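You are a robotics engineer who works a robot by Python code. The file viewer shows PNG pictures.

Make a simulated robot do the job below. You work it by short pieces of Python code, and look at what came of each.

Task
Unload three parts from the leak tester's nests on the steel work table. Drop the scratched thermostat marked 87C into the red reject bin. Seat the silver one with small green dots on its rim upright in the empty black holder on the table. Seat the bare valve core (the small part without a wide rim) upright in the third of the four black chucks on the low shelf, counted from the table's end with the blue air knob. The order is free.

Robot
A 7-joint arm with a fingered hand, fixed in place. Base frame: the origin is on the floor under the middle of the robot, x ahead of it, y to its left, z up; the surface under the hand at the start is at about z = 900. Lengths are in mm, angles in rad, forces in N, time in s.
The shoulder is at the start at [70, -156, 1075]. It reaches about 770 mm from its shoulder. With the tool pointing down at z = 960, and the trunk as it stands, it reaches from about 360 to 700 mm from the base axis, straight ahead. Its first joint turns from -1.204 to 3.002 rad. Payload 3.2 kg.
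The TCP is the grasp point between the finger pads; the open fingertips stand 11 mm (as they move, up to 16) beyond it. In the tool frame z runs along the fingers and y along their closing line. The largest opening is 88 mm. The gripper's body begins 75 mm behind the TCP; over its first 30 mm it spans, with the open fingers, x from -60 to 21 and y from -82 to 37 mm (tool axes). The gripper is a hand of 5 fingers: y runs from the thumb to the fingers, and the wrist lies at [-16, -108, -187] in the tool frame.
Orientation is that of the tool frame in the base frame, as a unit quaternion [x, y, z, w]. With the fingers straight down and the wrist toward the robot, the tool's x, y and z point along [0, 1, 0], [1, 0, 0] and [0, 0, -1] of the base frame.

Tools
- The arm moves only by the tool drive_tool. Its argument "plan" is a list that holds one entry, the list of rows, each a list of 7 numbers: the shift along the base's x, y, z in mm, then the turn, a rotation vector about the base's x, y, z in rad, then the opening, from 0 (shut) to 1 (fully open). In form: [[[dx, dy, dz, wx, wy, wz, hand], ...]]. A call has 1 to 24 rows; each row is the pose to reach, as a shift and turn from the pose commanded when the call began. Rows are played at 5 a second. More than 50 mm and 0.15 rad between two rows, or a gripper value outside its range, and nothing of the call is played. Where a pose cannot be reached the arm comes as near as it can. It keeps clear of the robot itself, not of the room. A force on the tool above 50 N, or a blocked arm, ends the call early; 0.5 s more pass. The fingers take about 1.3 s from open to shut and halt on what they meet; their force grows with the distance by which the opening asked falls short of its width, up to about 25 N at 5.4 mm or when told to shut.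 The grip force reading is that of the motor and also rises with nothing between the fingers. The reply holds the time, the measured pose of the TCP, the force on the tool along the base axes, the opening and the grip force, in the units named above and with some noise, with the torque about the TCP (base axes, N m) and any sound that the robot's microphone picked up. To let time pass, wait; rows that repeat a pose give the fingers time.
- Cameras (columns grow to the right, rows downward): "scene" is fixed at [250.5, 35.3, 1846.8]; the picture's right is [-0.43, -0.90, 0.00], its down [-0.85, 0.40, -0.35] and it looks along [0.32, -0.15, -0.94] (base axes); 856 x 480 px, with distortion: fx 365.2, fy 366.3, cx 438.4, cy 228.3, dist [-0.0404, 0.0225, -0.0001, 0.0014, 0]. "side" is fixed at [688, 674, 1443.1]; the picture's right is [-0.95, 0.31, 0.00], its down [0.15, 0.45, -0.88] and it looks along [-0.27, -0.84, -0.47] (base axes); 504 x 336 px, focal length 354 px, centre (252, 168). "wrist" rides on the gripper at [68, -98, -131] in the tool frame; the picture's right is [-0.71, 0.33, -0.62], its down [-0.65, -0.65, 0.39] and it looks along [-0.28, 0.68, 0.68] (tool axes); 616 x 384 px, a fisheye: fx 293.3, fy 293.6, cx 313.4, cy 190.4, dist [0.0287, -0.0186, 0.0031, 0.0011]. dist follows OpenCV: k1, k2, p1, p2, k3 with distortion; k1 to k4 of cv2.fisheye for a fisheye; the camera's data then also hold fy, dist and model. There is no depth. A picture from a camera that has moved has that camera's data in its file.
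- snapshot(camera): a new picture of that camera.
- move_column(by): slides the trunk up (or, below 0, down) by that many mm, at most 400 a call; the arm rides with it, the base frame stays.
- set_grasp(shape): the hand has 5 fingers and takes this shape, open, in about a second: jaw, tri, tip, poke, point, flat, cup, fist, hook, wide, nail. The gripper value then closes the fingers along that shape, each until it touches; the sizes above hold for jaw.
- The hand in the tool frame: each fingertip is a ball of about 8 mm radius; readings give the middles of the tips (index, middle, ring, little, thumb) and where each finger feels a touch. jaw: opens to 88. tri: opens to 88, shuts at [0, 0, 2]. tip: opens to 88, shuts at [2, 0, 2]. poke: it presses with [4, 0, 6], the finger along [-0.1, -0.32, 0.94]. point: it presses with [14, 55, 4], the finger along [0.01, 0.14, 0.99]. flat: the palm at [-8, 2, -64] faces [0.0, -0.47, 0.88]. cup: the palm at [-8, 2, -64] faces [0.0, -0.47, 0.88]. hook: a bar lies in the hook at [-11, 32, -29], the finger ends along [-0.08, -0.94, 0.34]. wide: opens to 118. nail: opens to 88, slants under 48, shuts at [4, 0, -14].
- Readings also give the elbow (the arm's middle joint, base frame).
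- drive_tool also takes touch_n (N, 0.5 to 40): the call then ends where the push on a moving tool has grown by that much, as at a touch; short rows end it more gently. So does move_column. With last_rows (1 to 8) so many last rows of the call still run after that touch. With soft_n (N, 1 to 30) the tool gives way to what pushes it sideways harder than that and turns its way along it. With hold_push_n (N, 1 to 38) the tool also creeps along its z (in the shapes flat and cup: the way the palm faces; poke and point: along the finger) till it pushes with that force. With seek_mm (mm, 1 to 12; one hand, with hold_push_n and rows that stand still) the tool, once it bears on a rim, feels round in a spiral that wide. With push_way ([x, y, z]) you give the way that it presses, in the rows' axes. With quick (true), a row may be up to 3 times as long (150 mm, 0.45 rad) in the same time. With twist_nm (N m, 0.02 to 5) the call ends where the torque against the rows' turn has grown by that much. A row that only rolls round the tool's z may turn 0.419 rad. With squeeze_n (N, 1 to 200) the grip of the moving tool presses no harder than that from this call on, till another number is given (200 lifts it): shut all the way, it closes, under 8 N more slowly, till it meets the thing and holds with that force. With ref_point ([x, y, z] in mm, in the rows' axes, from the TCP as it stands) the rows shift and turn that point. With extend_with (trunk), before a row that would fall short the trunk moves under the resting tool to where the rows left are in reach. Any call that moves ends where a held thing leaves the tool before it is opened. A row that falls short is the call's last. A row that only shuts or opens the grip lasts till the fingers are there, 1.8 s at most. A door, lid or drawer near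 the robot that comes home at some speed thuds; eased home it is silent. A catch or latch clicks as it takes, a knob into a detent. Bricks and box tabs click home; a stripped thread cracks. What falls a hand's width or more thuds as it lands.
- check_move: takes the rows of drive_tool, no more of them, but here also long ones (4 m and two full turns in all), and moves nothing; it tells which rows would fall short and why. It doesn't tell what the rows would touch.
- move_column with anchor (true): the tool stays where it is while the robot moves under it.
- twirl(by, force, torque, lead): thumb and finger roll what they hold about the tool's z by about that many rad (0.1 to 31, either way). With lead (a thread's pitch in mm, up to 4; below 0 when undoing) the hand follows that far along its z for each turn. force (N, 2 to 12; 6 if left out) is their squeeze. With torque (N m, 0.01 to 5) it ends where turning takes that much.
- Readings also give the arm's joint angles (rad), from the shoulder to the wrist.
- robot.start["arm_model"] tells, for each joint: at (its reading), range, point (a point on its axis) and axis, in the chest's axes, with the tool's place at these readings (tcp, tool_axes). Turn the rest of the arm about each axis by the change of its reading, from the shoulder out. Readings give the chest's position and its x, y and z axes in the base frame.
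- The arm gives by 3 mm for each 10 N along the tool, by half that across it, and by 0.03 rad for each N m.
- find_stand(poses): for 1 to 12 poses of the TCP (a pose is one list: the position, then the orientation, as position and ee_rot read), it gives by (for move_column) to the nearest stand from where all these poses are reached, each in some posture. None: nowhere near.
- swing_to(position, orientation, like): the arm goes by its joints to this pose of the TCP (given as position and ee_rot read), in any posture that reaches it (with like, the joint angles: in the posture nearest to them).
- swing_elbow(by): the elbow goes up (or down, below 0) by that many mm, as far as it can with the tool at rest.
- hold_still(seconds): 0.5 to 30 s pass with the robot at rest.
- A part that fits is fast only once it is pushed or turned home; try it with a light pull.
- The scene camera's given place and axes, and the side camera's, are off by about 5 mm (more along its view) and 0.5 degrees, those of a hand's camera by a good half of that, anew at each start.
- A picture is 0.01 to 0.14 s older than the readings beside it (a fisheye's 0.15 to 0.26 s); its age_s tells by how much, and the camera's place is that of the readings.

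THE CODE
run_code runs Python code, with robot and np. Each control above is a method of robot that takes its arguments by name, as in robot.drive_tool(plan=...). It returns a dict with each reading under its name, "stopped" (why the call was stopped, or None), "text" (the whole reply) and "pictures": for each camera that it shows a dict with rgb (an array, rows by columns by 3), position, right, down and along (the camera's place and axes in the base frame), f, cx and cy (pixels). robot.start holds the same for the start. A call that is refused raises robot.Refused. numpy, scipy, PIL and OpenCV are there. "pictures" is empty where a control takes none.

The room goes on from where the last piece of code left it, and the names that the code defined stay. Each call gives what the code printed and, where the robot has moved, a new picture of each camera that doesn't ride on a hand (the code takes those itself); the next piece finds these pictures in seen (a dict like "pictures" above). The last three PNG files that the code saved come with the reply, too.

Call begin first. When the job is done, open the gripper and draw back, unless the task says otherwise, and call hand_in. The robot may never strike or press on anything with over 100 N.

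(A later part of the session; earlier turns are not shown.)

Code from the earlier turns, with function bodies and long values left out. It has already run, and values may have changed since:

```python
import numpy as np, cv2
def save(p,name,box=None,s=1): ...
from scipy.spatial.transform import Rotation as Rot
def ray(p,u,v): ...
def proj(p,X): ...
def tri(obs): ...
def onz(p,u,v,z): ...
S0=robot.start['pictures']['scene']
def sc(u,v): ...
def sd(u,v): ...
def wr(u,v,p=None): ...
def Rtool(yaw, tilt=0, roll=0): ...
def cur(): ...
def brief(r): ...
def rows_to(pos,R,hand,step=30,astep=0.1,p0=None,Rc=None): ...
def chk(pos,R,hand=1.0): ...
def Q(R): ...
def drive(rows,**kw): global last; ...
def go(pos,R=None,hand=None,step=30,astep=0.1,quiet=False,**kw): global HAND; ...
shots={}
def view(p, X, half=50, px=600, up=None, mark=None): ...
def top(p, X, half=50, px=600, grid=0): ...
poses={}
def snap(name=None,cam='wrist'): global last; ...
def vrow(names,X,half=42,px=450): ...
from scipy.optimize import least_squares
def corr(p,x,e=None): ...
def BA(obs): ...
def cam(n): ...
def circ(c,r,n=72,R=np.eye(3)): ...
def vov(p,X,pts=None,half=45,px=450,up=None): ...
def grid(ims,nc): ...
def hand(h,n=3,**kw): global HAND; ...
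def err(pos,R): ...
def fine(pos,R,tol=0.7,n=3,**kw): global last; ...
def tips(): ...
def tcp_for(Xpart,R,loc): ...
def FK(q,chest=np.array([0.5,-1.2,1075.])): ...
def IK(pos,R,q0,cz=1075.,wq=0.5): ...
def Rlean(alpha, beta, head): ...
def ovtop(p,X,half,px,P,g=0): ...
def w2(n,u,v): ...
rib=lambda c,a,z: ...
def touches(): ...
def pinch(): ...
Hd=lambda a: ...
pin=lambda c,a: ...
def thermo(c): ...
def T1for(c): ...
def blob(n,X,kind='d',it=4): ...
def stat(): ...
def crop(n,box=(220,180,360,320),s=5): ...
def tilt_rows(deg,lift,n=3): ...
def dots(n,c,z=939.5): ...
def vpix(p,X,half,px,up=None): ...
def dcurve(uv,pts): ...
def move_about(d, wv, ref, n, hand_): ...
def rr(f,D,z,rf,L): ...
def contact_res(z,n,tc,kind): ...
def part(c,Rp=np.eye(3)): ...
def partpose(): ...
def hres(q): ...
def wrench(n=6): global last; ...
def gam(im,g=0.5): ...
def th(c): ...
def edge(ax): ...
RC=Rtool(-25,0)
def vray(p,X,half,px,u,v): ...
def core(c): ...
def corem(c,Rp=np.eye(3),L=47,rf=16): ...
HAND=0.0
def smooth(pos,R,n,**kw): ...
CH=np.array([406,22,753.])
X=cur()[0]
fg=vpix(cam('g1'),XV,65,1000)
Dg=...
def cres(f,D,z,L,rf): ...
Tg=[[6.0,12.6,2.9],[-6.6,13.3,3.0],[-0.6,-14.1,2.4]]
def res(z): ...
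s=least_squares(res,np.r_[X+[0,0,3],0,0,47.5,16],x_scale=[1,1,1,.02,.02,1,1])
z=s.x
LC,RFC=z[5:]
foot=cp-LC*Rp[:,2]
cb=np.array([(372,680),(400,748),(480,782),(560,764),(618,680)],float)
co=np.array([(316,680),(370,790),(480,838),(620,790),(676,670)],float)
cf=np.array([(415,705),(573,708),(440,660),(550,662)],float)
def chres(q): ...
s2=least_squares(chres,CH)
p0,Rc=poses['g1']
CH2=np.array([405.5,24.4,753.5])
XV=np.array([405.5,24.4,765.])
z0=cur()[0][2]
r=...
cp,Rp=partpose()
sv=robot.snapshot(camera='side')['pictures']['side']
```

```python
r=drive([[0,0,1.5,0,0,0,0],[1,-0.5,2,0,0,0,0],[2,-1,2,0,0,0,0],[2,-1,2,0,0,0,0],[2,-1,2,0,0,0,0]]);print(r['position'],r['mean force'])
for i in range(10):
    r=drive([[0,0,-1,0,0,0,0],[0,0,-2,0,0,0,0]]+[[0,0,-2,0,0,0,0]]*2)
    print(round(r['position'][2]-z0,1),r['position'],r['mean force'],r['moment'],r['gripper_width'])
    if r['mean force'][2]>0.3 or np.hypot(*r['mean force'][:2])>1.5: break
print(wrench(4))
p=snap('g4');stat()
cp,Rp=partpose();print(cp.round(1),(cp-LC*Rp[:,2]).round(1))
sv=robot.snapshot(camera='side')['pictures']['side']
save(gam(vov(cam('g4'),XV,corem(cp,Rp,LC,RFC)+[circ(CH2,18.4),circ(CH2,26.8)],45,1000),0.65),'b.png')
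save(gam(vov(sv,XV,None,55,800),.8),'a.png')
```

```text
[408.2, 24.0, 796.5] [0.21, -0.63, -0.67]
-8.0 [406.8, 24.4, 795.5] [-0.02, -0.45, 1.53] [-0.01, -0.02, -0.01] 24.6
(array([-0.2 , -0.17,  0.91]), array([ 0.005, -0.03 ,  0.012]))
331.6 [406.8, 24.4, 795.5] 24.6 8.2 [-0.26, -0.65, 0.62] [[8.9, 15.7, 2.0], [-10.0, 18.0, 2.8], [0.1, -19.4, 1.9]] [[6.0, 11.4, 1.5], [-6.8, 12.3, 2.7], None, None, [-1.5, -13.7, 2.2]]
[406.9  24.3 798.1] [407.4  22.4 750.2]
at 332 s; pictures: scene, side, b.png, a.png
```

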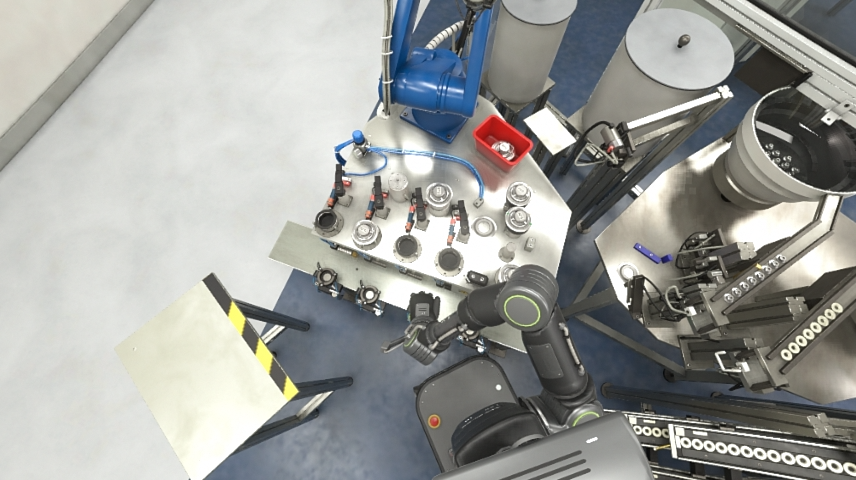

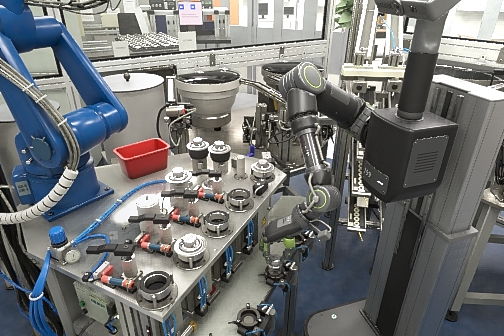

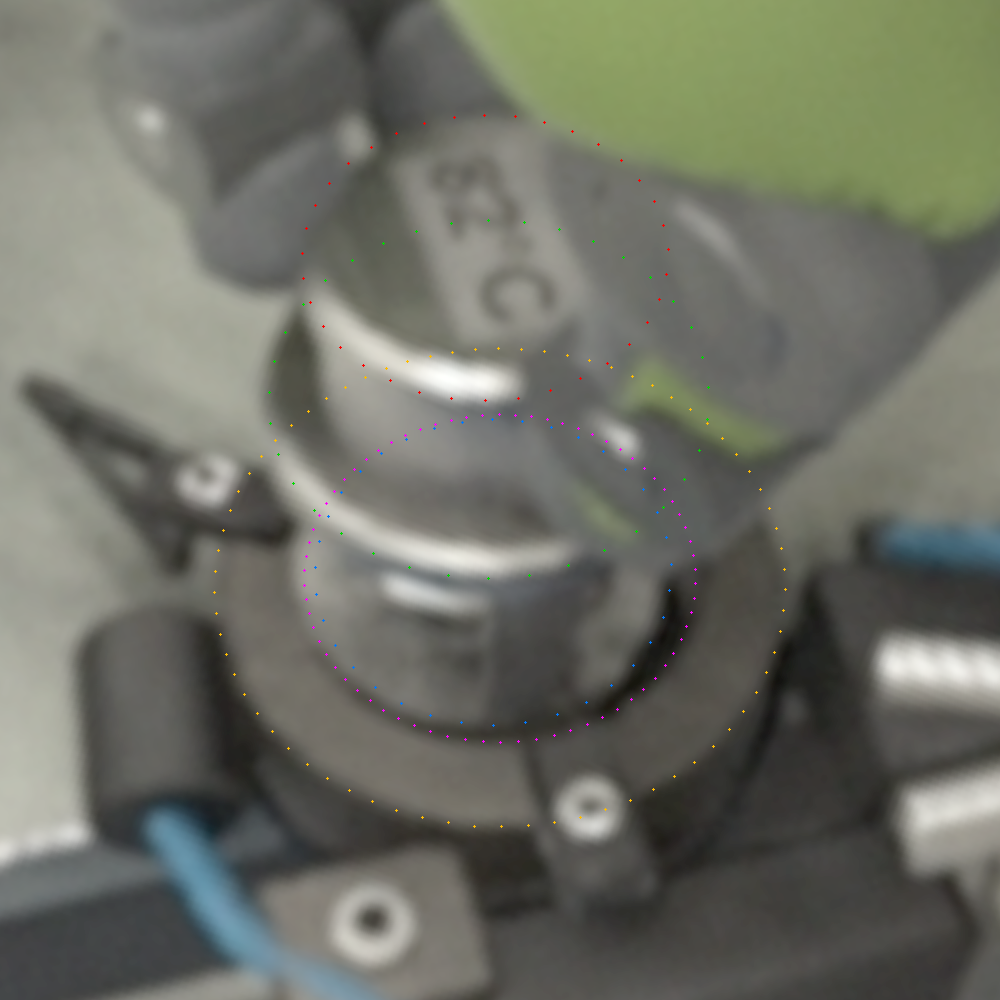

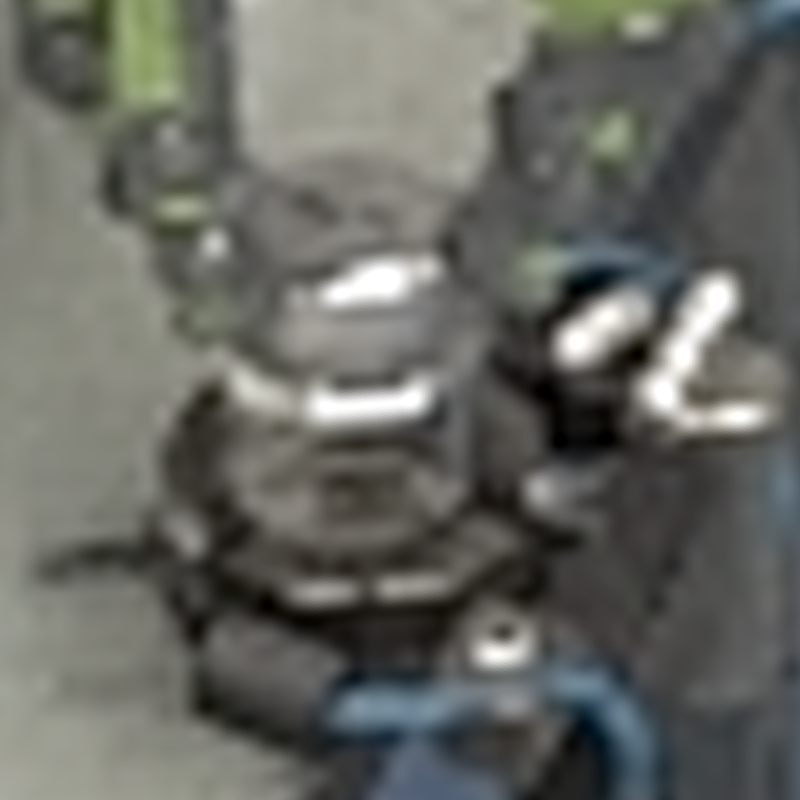

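```python
r=drive([[0,0,1.5,0,0,0,0],[-0.8,0,2,0,0,0,0],[-1.6,0,2,0,0,0,0],[-1.6,0,2,0,0,0,0],[-1.6,0,2,0,0,0,0]]);print(r['position'],r['mean force'])
p=snap('g5');stat()
def topg(n,z=753.5,half=30,px=600):
    return gam(top(cam(n),[405.5,24.4,z],half,px,5),0.6)
save(np.hstack([topg(n) for n in ('g3','g4','g5')]),'b.png')
```

```text
[406.6, 25.2, 797.1] [-0.19, 0.01, -0.88]
333.2 [406.5, 25.1, 797.0] 24.6 8.2 [-0.11, 0.04, -0.46] [[8.9, 15.7, 2.0], [-10.0, 18.0, 2.8], [0.1, -19.4, 1.9]] [[5.6, 11.3, 3.0], [-6.5, 13.5, 2.4], None, None, [-0.9, -13.2, 2.2]]
at 333 s; pictures: scene, side, b.png
```

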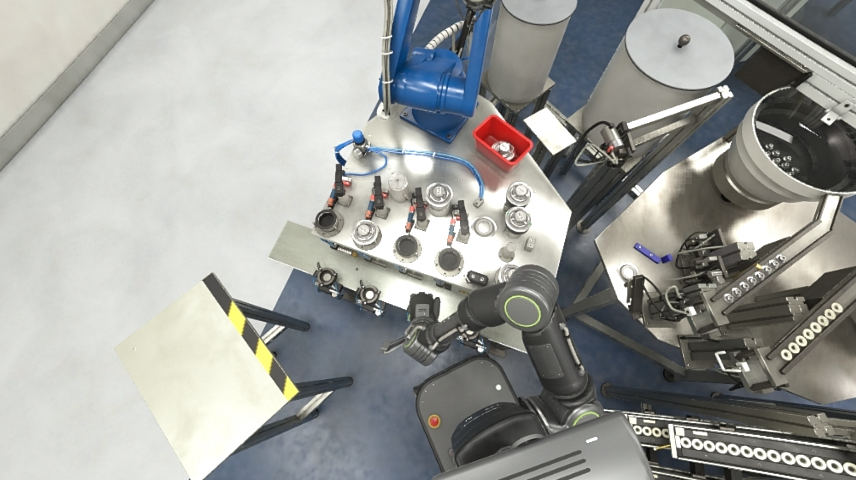

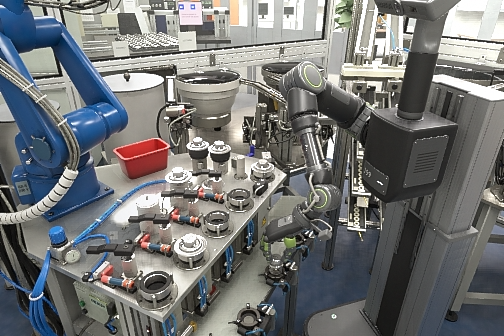

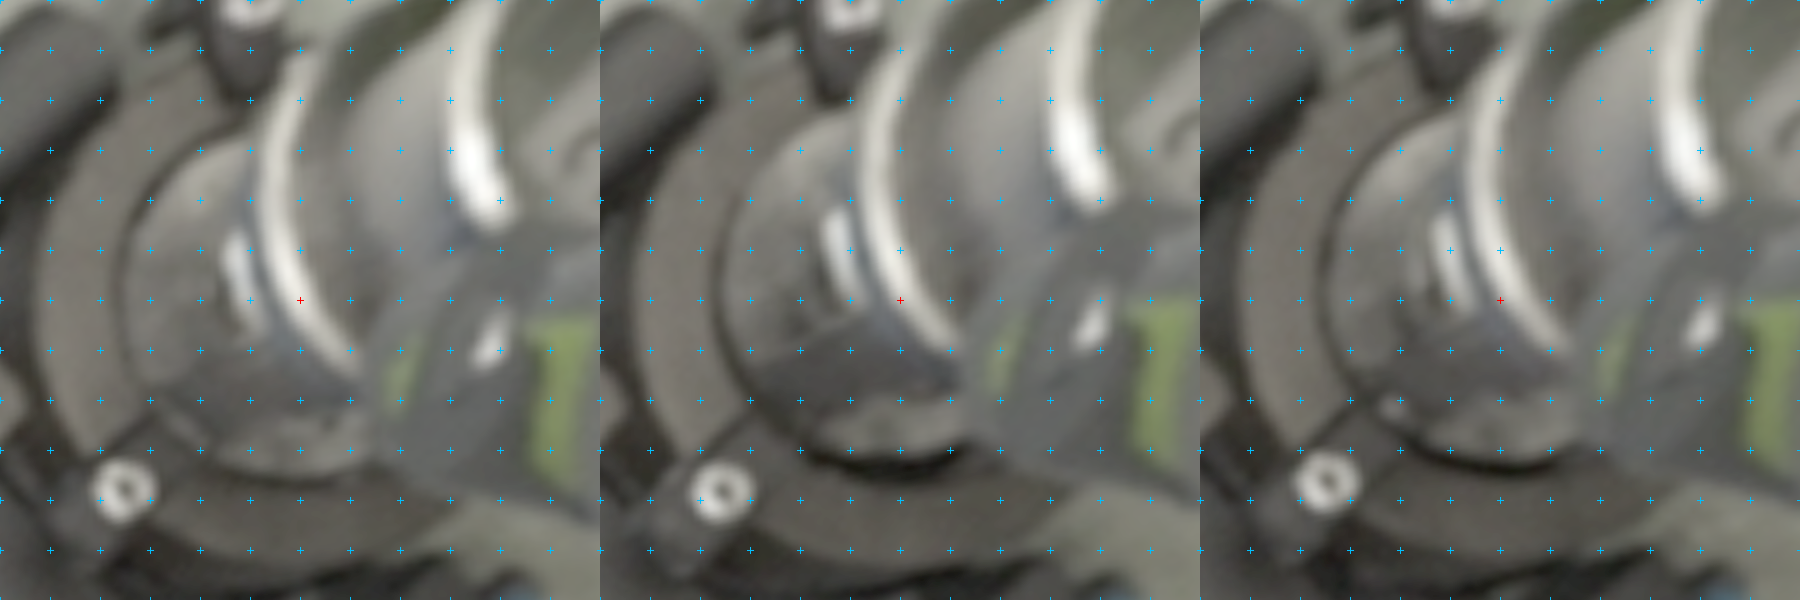

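```python
r=drive([[0,-0.4,-0.5,0,0,0,0],[0,-0.8,-1,0,0,0,0],[0,-0.8,-2,0,0,0,0],[0,-0.8,-3,0,0,0,0]]+[[0,-0.8,-3,0,0,0,0]]*2);print(r['position'],r['mean force'])
for i in range(9):
    if r['mean force'][2]>0.3 or np.hypot(*r['mean force'][:2])>1.5: break
    r=drive([[0,0,-1,0,0,0,0],[0,0,-2,0,0,0,0]]+[[0,0,-2,0,0,0,0]]*2)
    print(round(r['position'][2]-z0,1),r['position'],r['mean force'],r['moment'],r['gripper_width'])
print(wrench(4))
p=snap('g6');stat()
sv=robot.snapshot(camera='side')['pictures']['side']
save(np.hstack([topg('g6'),gam(vov(sv,XV,None,55,600),.8)]),'b.png')
```

```text
[405.0, 23.4, 794.1] [0.16, -0.11, -0.55]
-11.7 [406.5, 23.2, 791.8] [-0.04, 0.03, -0.78] [0.0, 0.0, 0.0] 24.6
-14.3 [406.8, 23.4, 789.2] [0.22, 0.1, -0.71] [0.01, -0.02, -0.02] 24.6
-16.5 [405.5, 23.2, 787.0] [0.21, 0.5, -0.84] [0.03, -0.02, -0.01] 24.6
-19.3 [405.9, 22.6, 784.2] [-0.1, -0.12, -0.25] [0.0, -0.01, -0.01] 24.6
-21.0 [405.4, 23.7, 782.5] [-0.3, 0.27, -0.64] [0.03, -0.01, -0.05] 24.6
-21.7 [407.0, 22.3, 781.8] [0.53, 0.59, 2.31] [0.01, 0.01, 0.01] 19.9
(array([0.72, 0.11, 3.13]), array([ 0.022,  0.035, -0.005]))
343.1 [407.0, 22.2, 781.8] 19.2 11.6 [0.79, 0.14, 3.0] [[9.3, 15.4, 2.0], [-9.6, 17.3, 3.3], [0.3, -20.6, 3.5]] [[5.4, 13.0, 1.4], [-6.3, 12.6, 3.2], None, None, [-1.7, -14.8, 2.9]]
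at 343 s; pictures: scene, side, b.png
```

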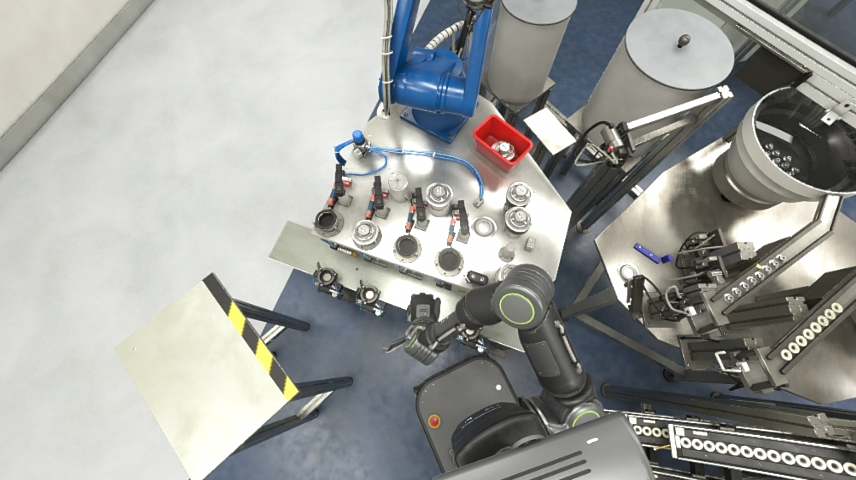

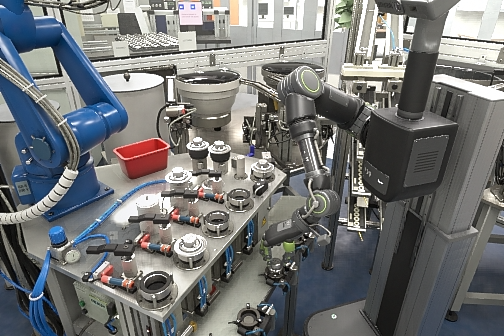

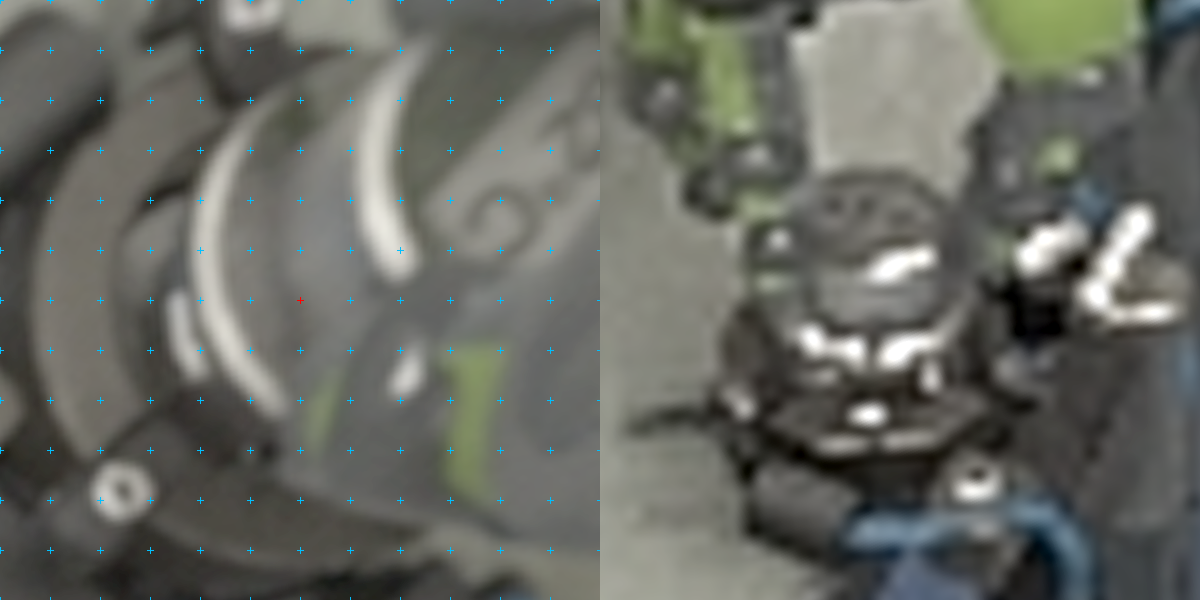

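```python
r=drive([[0,0,0.6,0,0,0,0.0]]*2);print(r['mean force'] if 'mean force' in r else r['ft_force'])
r=hand(0.48,3);stat()
r=drive([[0,0,z,0,0,0,HAND] for z in (4,9,15,22,30)],touch_n=3);brief(r)
p=snap('h1');stat()
go([392,36,870],RC,step=15,touch_n=4)
p=snap('h2')
cs=np.array([405.5,23.5,785.])
save(np.hstack([gam(vov(cam(n),[405.5,23.5,765],corem(cs,np.eye(3),45,17.2)[:2]+[circ(CH2,26.8)],50,750),0.7) for n in ('h1','h2')]),'b.png')
```

```text
[0.2, -0.6, 2.6]
345.6 [406.6, 22.2, 781.4] 42.5 0.0 [0.44, 0.1, 0.73] [[9.6, 29.8, 3.6], [-8.8, 27.9, 3.1], [0.6, -29.4, 0.9]] None
stopped: None {'t': 347.3, 'position': [406.3, 22.5, 811.0], 'ft_force': [-0.4, 0.0, -0.1], 'moment': [0.0, 0.01, 0.01], 'gripper_width': 42.7, 'grip_force': 0.0, 'joint angles': [2.236, 0.099, 0.831, 2.124, -1.803, -1.147, 2.405], 'elbow': [278.2, -161.6, 1213.9], 'chest position': [-0.1, -1.2, 1074.2]}
347.9 [406.3, 22.3, 810.7] 42.7 0.1 [-0.13, 0.11, -0.36] [[9.6, 29.8, 3.6], [-8.8, 27.9, 3.1], [-0.3, -29.3, 2.6]] None
stopped: None {'t': 350.8, 'position': [391.1, 35.4, 872.0], 'ft_force': [-0.3, -0.5, 0.1], 'moment': [0.04, -0.01, -0.01], 'gripper_width': 42.7, 'grip_force': 0.0, 'joint angles': [2.361, 0.166, 0.976, 2.162, -1.623, -1.241, 2.299], 'elbow': [253.7, -174.6, 1240.3], 'chest position': [0.5, -0.1, 1073.8]}
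at 351 s; pictures: scene, side, b.png
```

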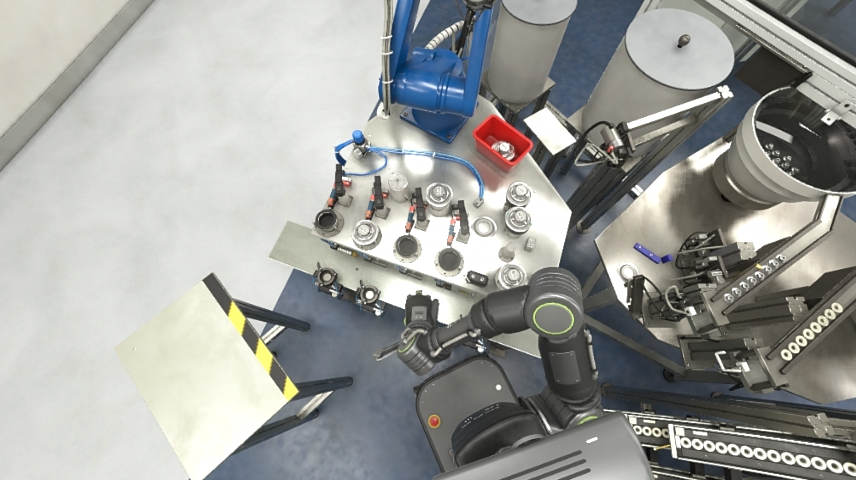

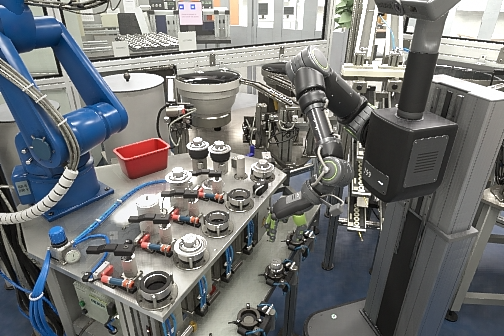

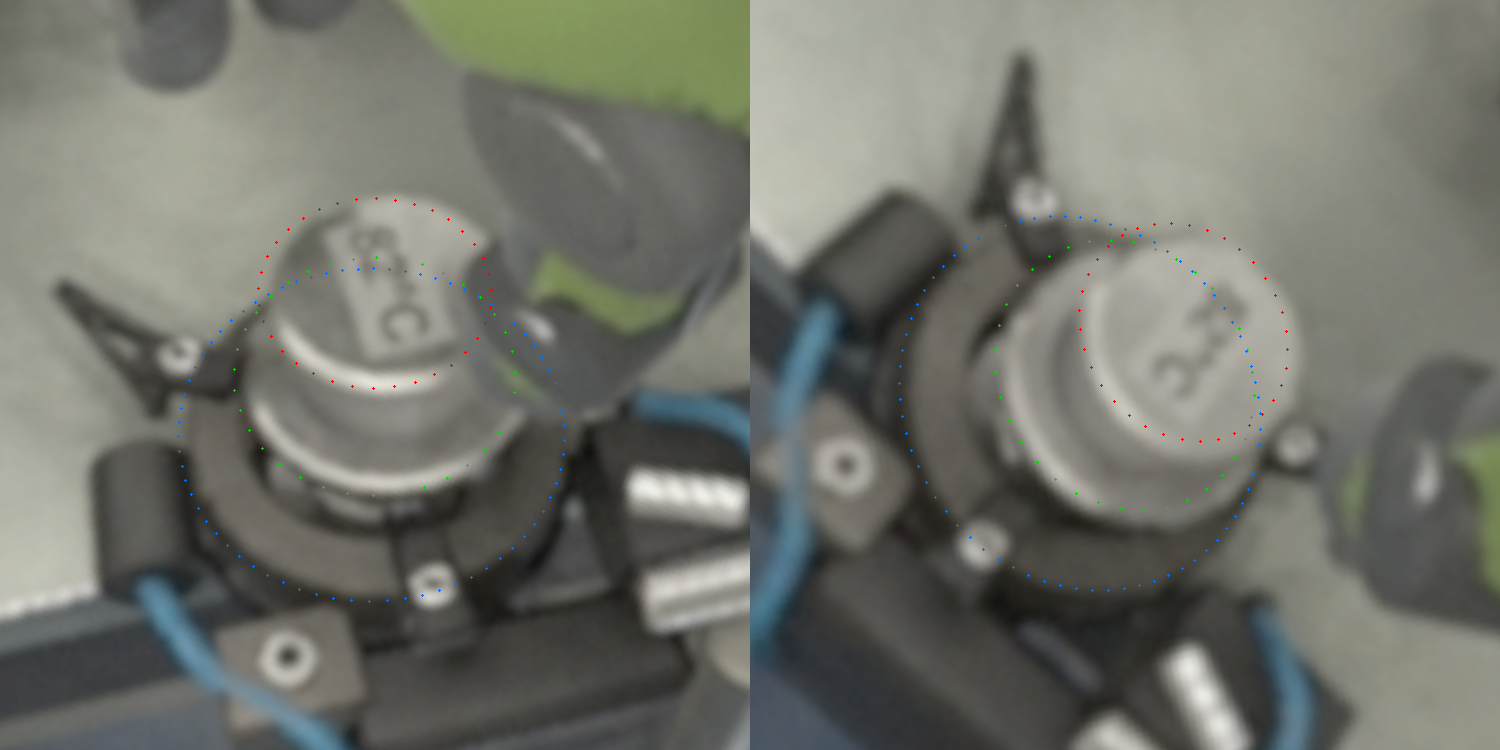

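```python
go([390,37,1020],RC,step=25)
go([470,-30,1040],Rtool(15,0))
p=snap('i1')
im1=gam(vov(cam('i1'),[405.5,23,765],corem(np.array([405.3,22.3,785.]),np.eye(3),45,17.2)[:2]+[circ([405.5,22.5,753.5],26.8)],45,600),0.9)
go([420,-160,1200],Rtool(0,0))
go([400,-215,1260],Rtool(0,0))
last=robot.set_grasp(shape='jaw');hand(1.0)
last=robot.hold_still(seconds=2);brief(last)
p=snap('i2');save(p,'c.png',None,2)
sn=robot.snapshot(camera='scene')['pictures']['scene'];sv=robot.snapshot(camera='side')['pictures']['side']
save(np.hstack([im1,gam(vov(sv,[405.5,23,765],None,55,600),.8)]),'b.png')
save(np.hstack([cv2.resize(q['rgb'][90:380,260:600],None,fx=2.5,fy=2.5,interpolation=cv2.INTER_CUBIC) for q in (S0,sn)]),'a.png')
```

```text
stopped: None {'t': 353.2, 'position': [390.6, 40.2, 1020.7], 'ft_force': [-0.7, 0.4, 0.3], 'moment': [0.02, 0.03, 0.02], 'gripper_width': 42.7, 'grip_force': 0.1, 'joint angles': [2.587, 0.344, 1.204, 2.032, -1.3, -1.468, 1.918], 'elbow': [204.7, -213.0, 1275.3], 'chest position': [-0.3, -0.0, 1073.2]}
stopped: None {'t': 355.7, 'position': [471.4, -32.2, 1038.3], 'ft_force': [0.3, 0.0, -0.2], 'moment': [0.0, 0.02, 0.01], 'gripper_width': 42.7, 'grip_force': 0.0, 'joint angles': [2.443, 0.84, 1.136, 2.009, -1.459, -1.134, 0.895], 'elbow': [196.9, -325.4, 1207.5], 'chest position': [-0.3, -0.4, 1073.6]}
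stopped: None {'t': 358.8, 'position': [417.2, -156.2, 1199.7], 'ft_force': [0.6, 0.2, -0.9], 'moment': [-0.02, 0.02, 0.0], 'gripper_width': 42.7, 'grip_force': 0.2, 'joint angles': [2.712, 1.019, 1.306, 1.775, -1.286, -1.672, 0.74], 'elbow': [140.8, -352.8, 1210.3], 'chest position': [0.7, -2.4, 1074.1]}
stopped: None {'t': 360.0, 'position': [402.6, -214.5, 1259.7], 'ft_force': [0.4, 0.9, -0.4], 'moment': [-0.01, 0.02, 0.01], 'gripper_width': 42.7, 'grip_force': 0.1, 'joint angles': [2.759, 0.998, 1.361, 1.511, -1.292, -1.836, 0.517], 'elbow': [133.4, -351.0, 1216.6], 'chest position': [-0.5, -0.7, 1074.4]}
stopped: None {'t': 363.6, 'position': [402.5, -214.4, 1259.6], 'ft_force': [-0.3, 0.1, 0.3], 'moment': [-0.01, -0.03, -0.01], 'gripper_width': 87.7, 'grip_force': 0.0, 'joint angles': [2.759, 0.998, 1.36, 1.513, -1.293, -1.836, 0.518], 'elbow': [133.4, -351.0, 1216.6], 'chest position': [-0.5, -0.8, 1074.4]}
at 364 s; pictures: scene, side, c.png, b.png, a.png
```

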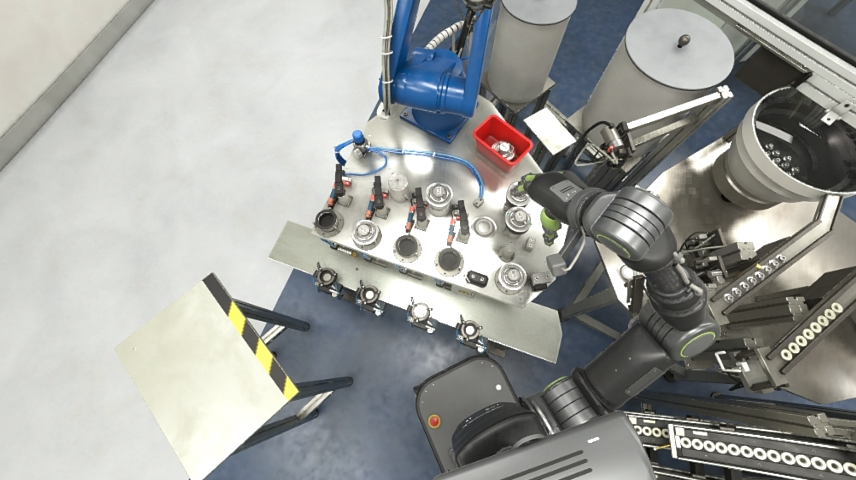

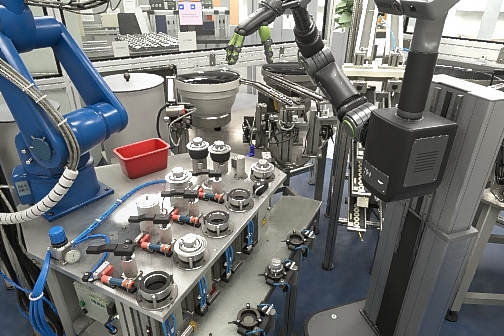

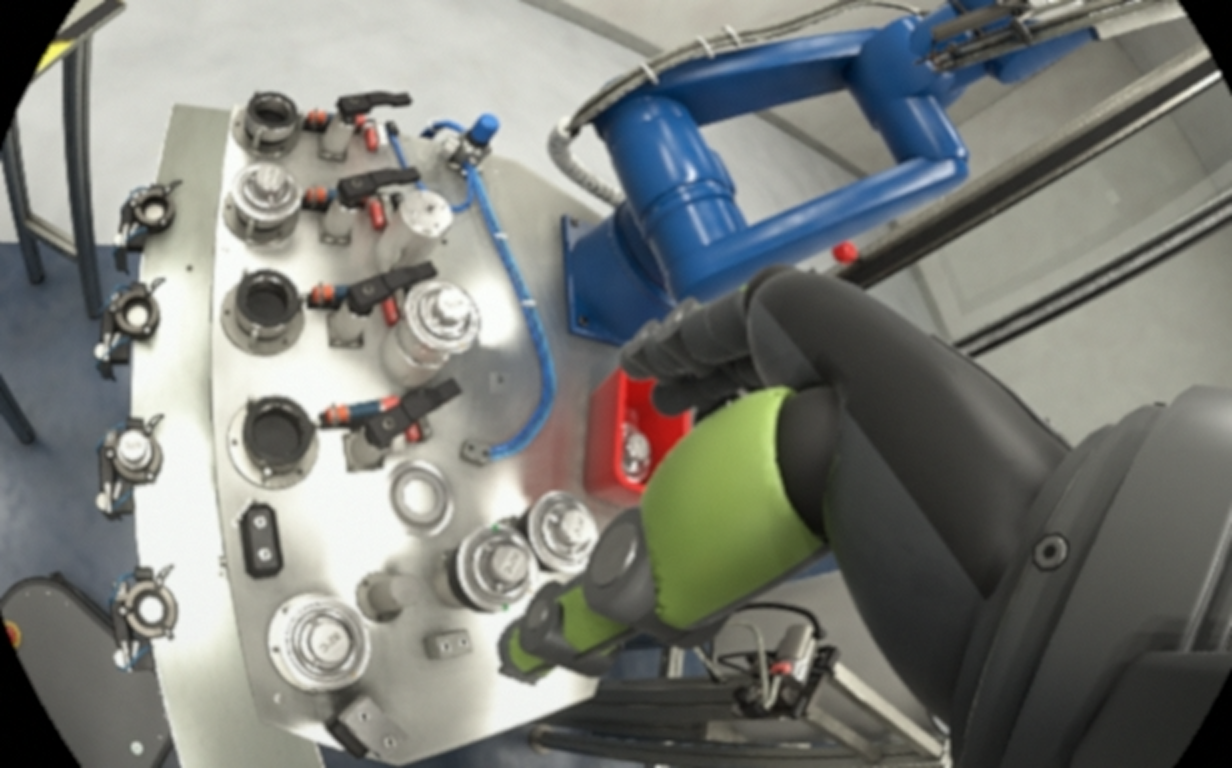

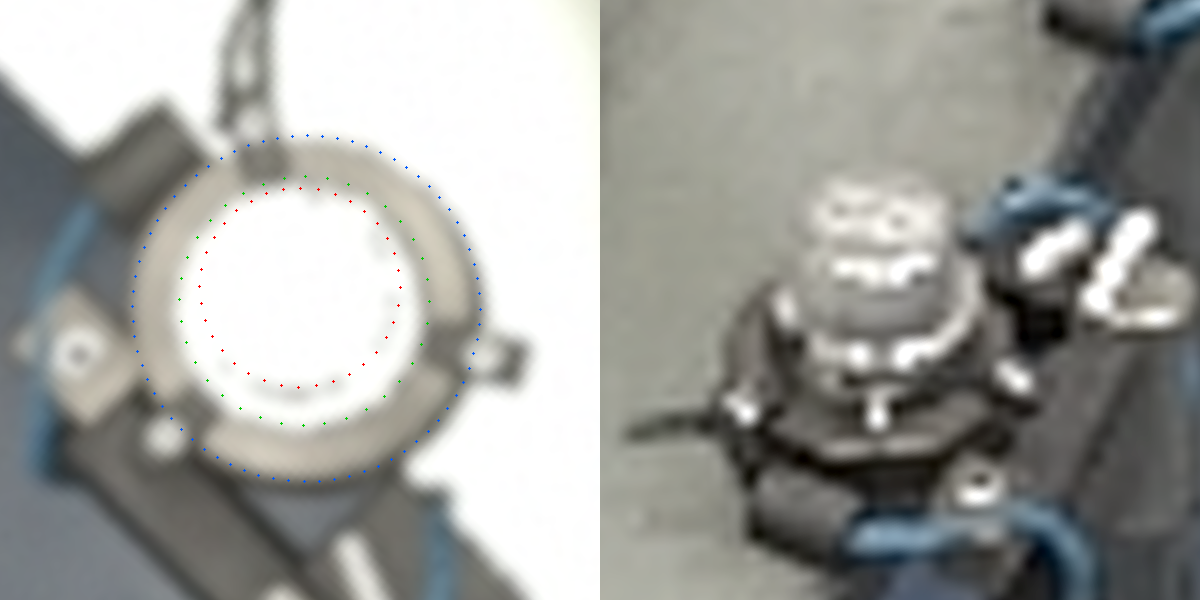

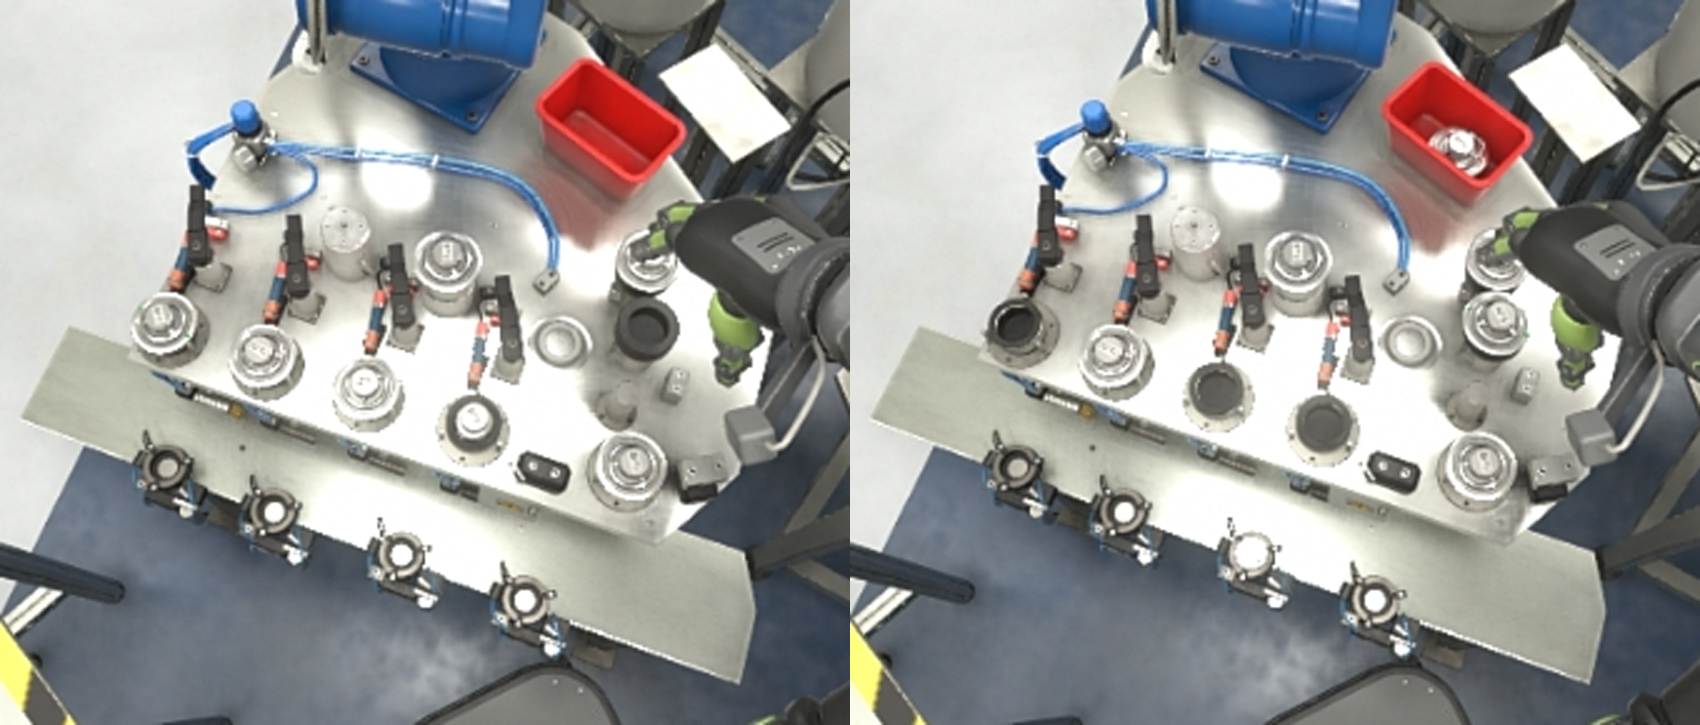

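Request:
hand_in()

```text
Handed in.
```

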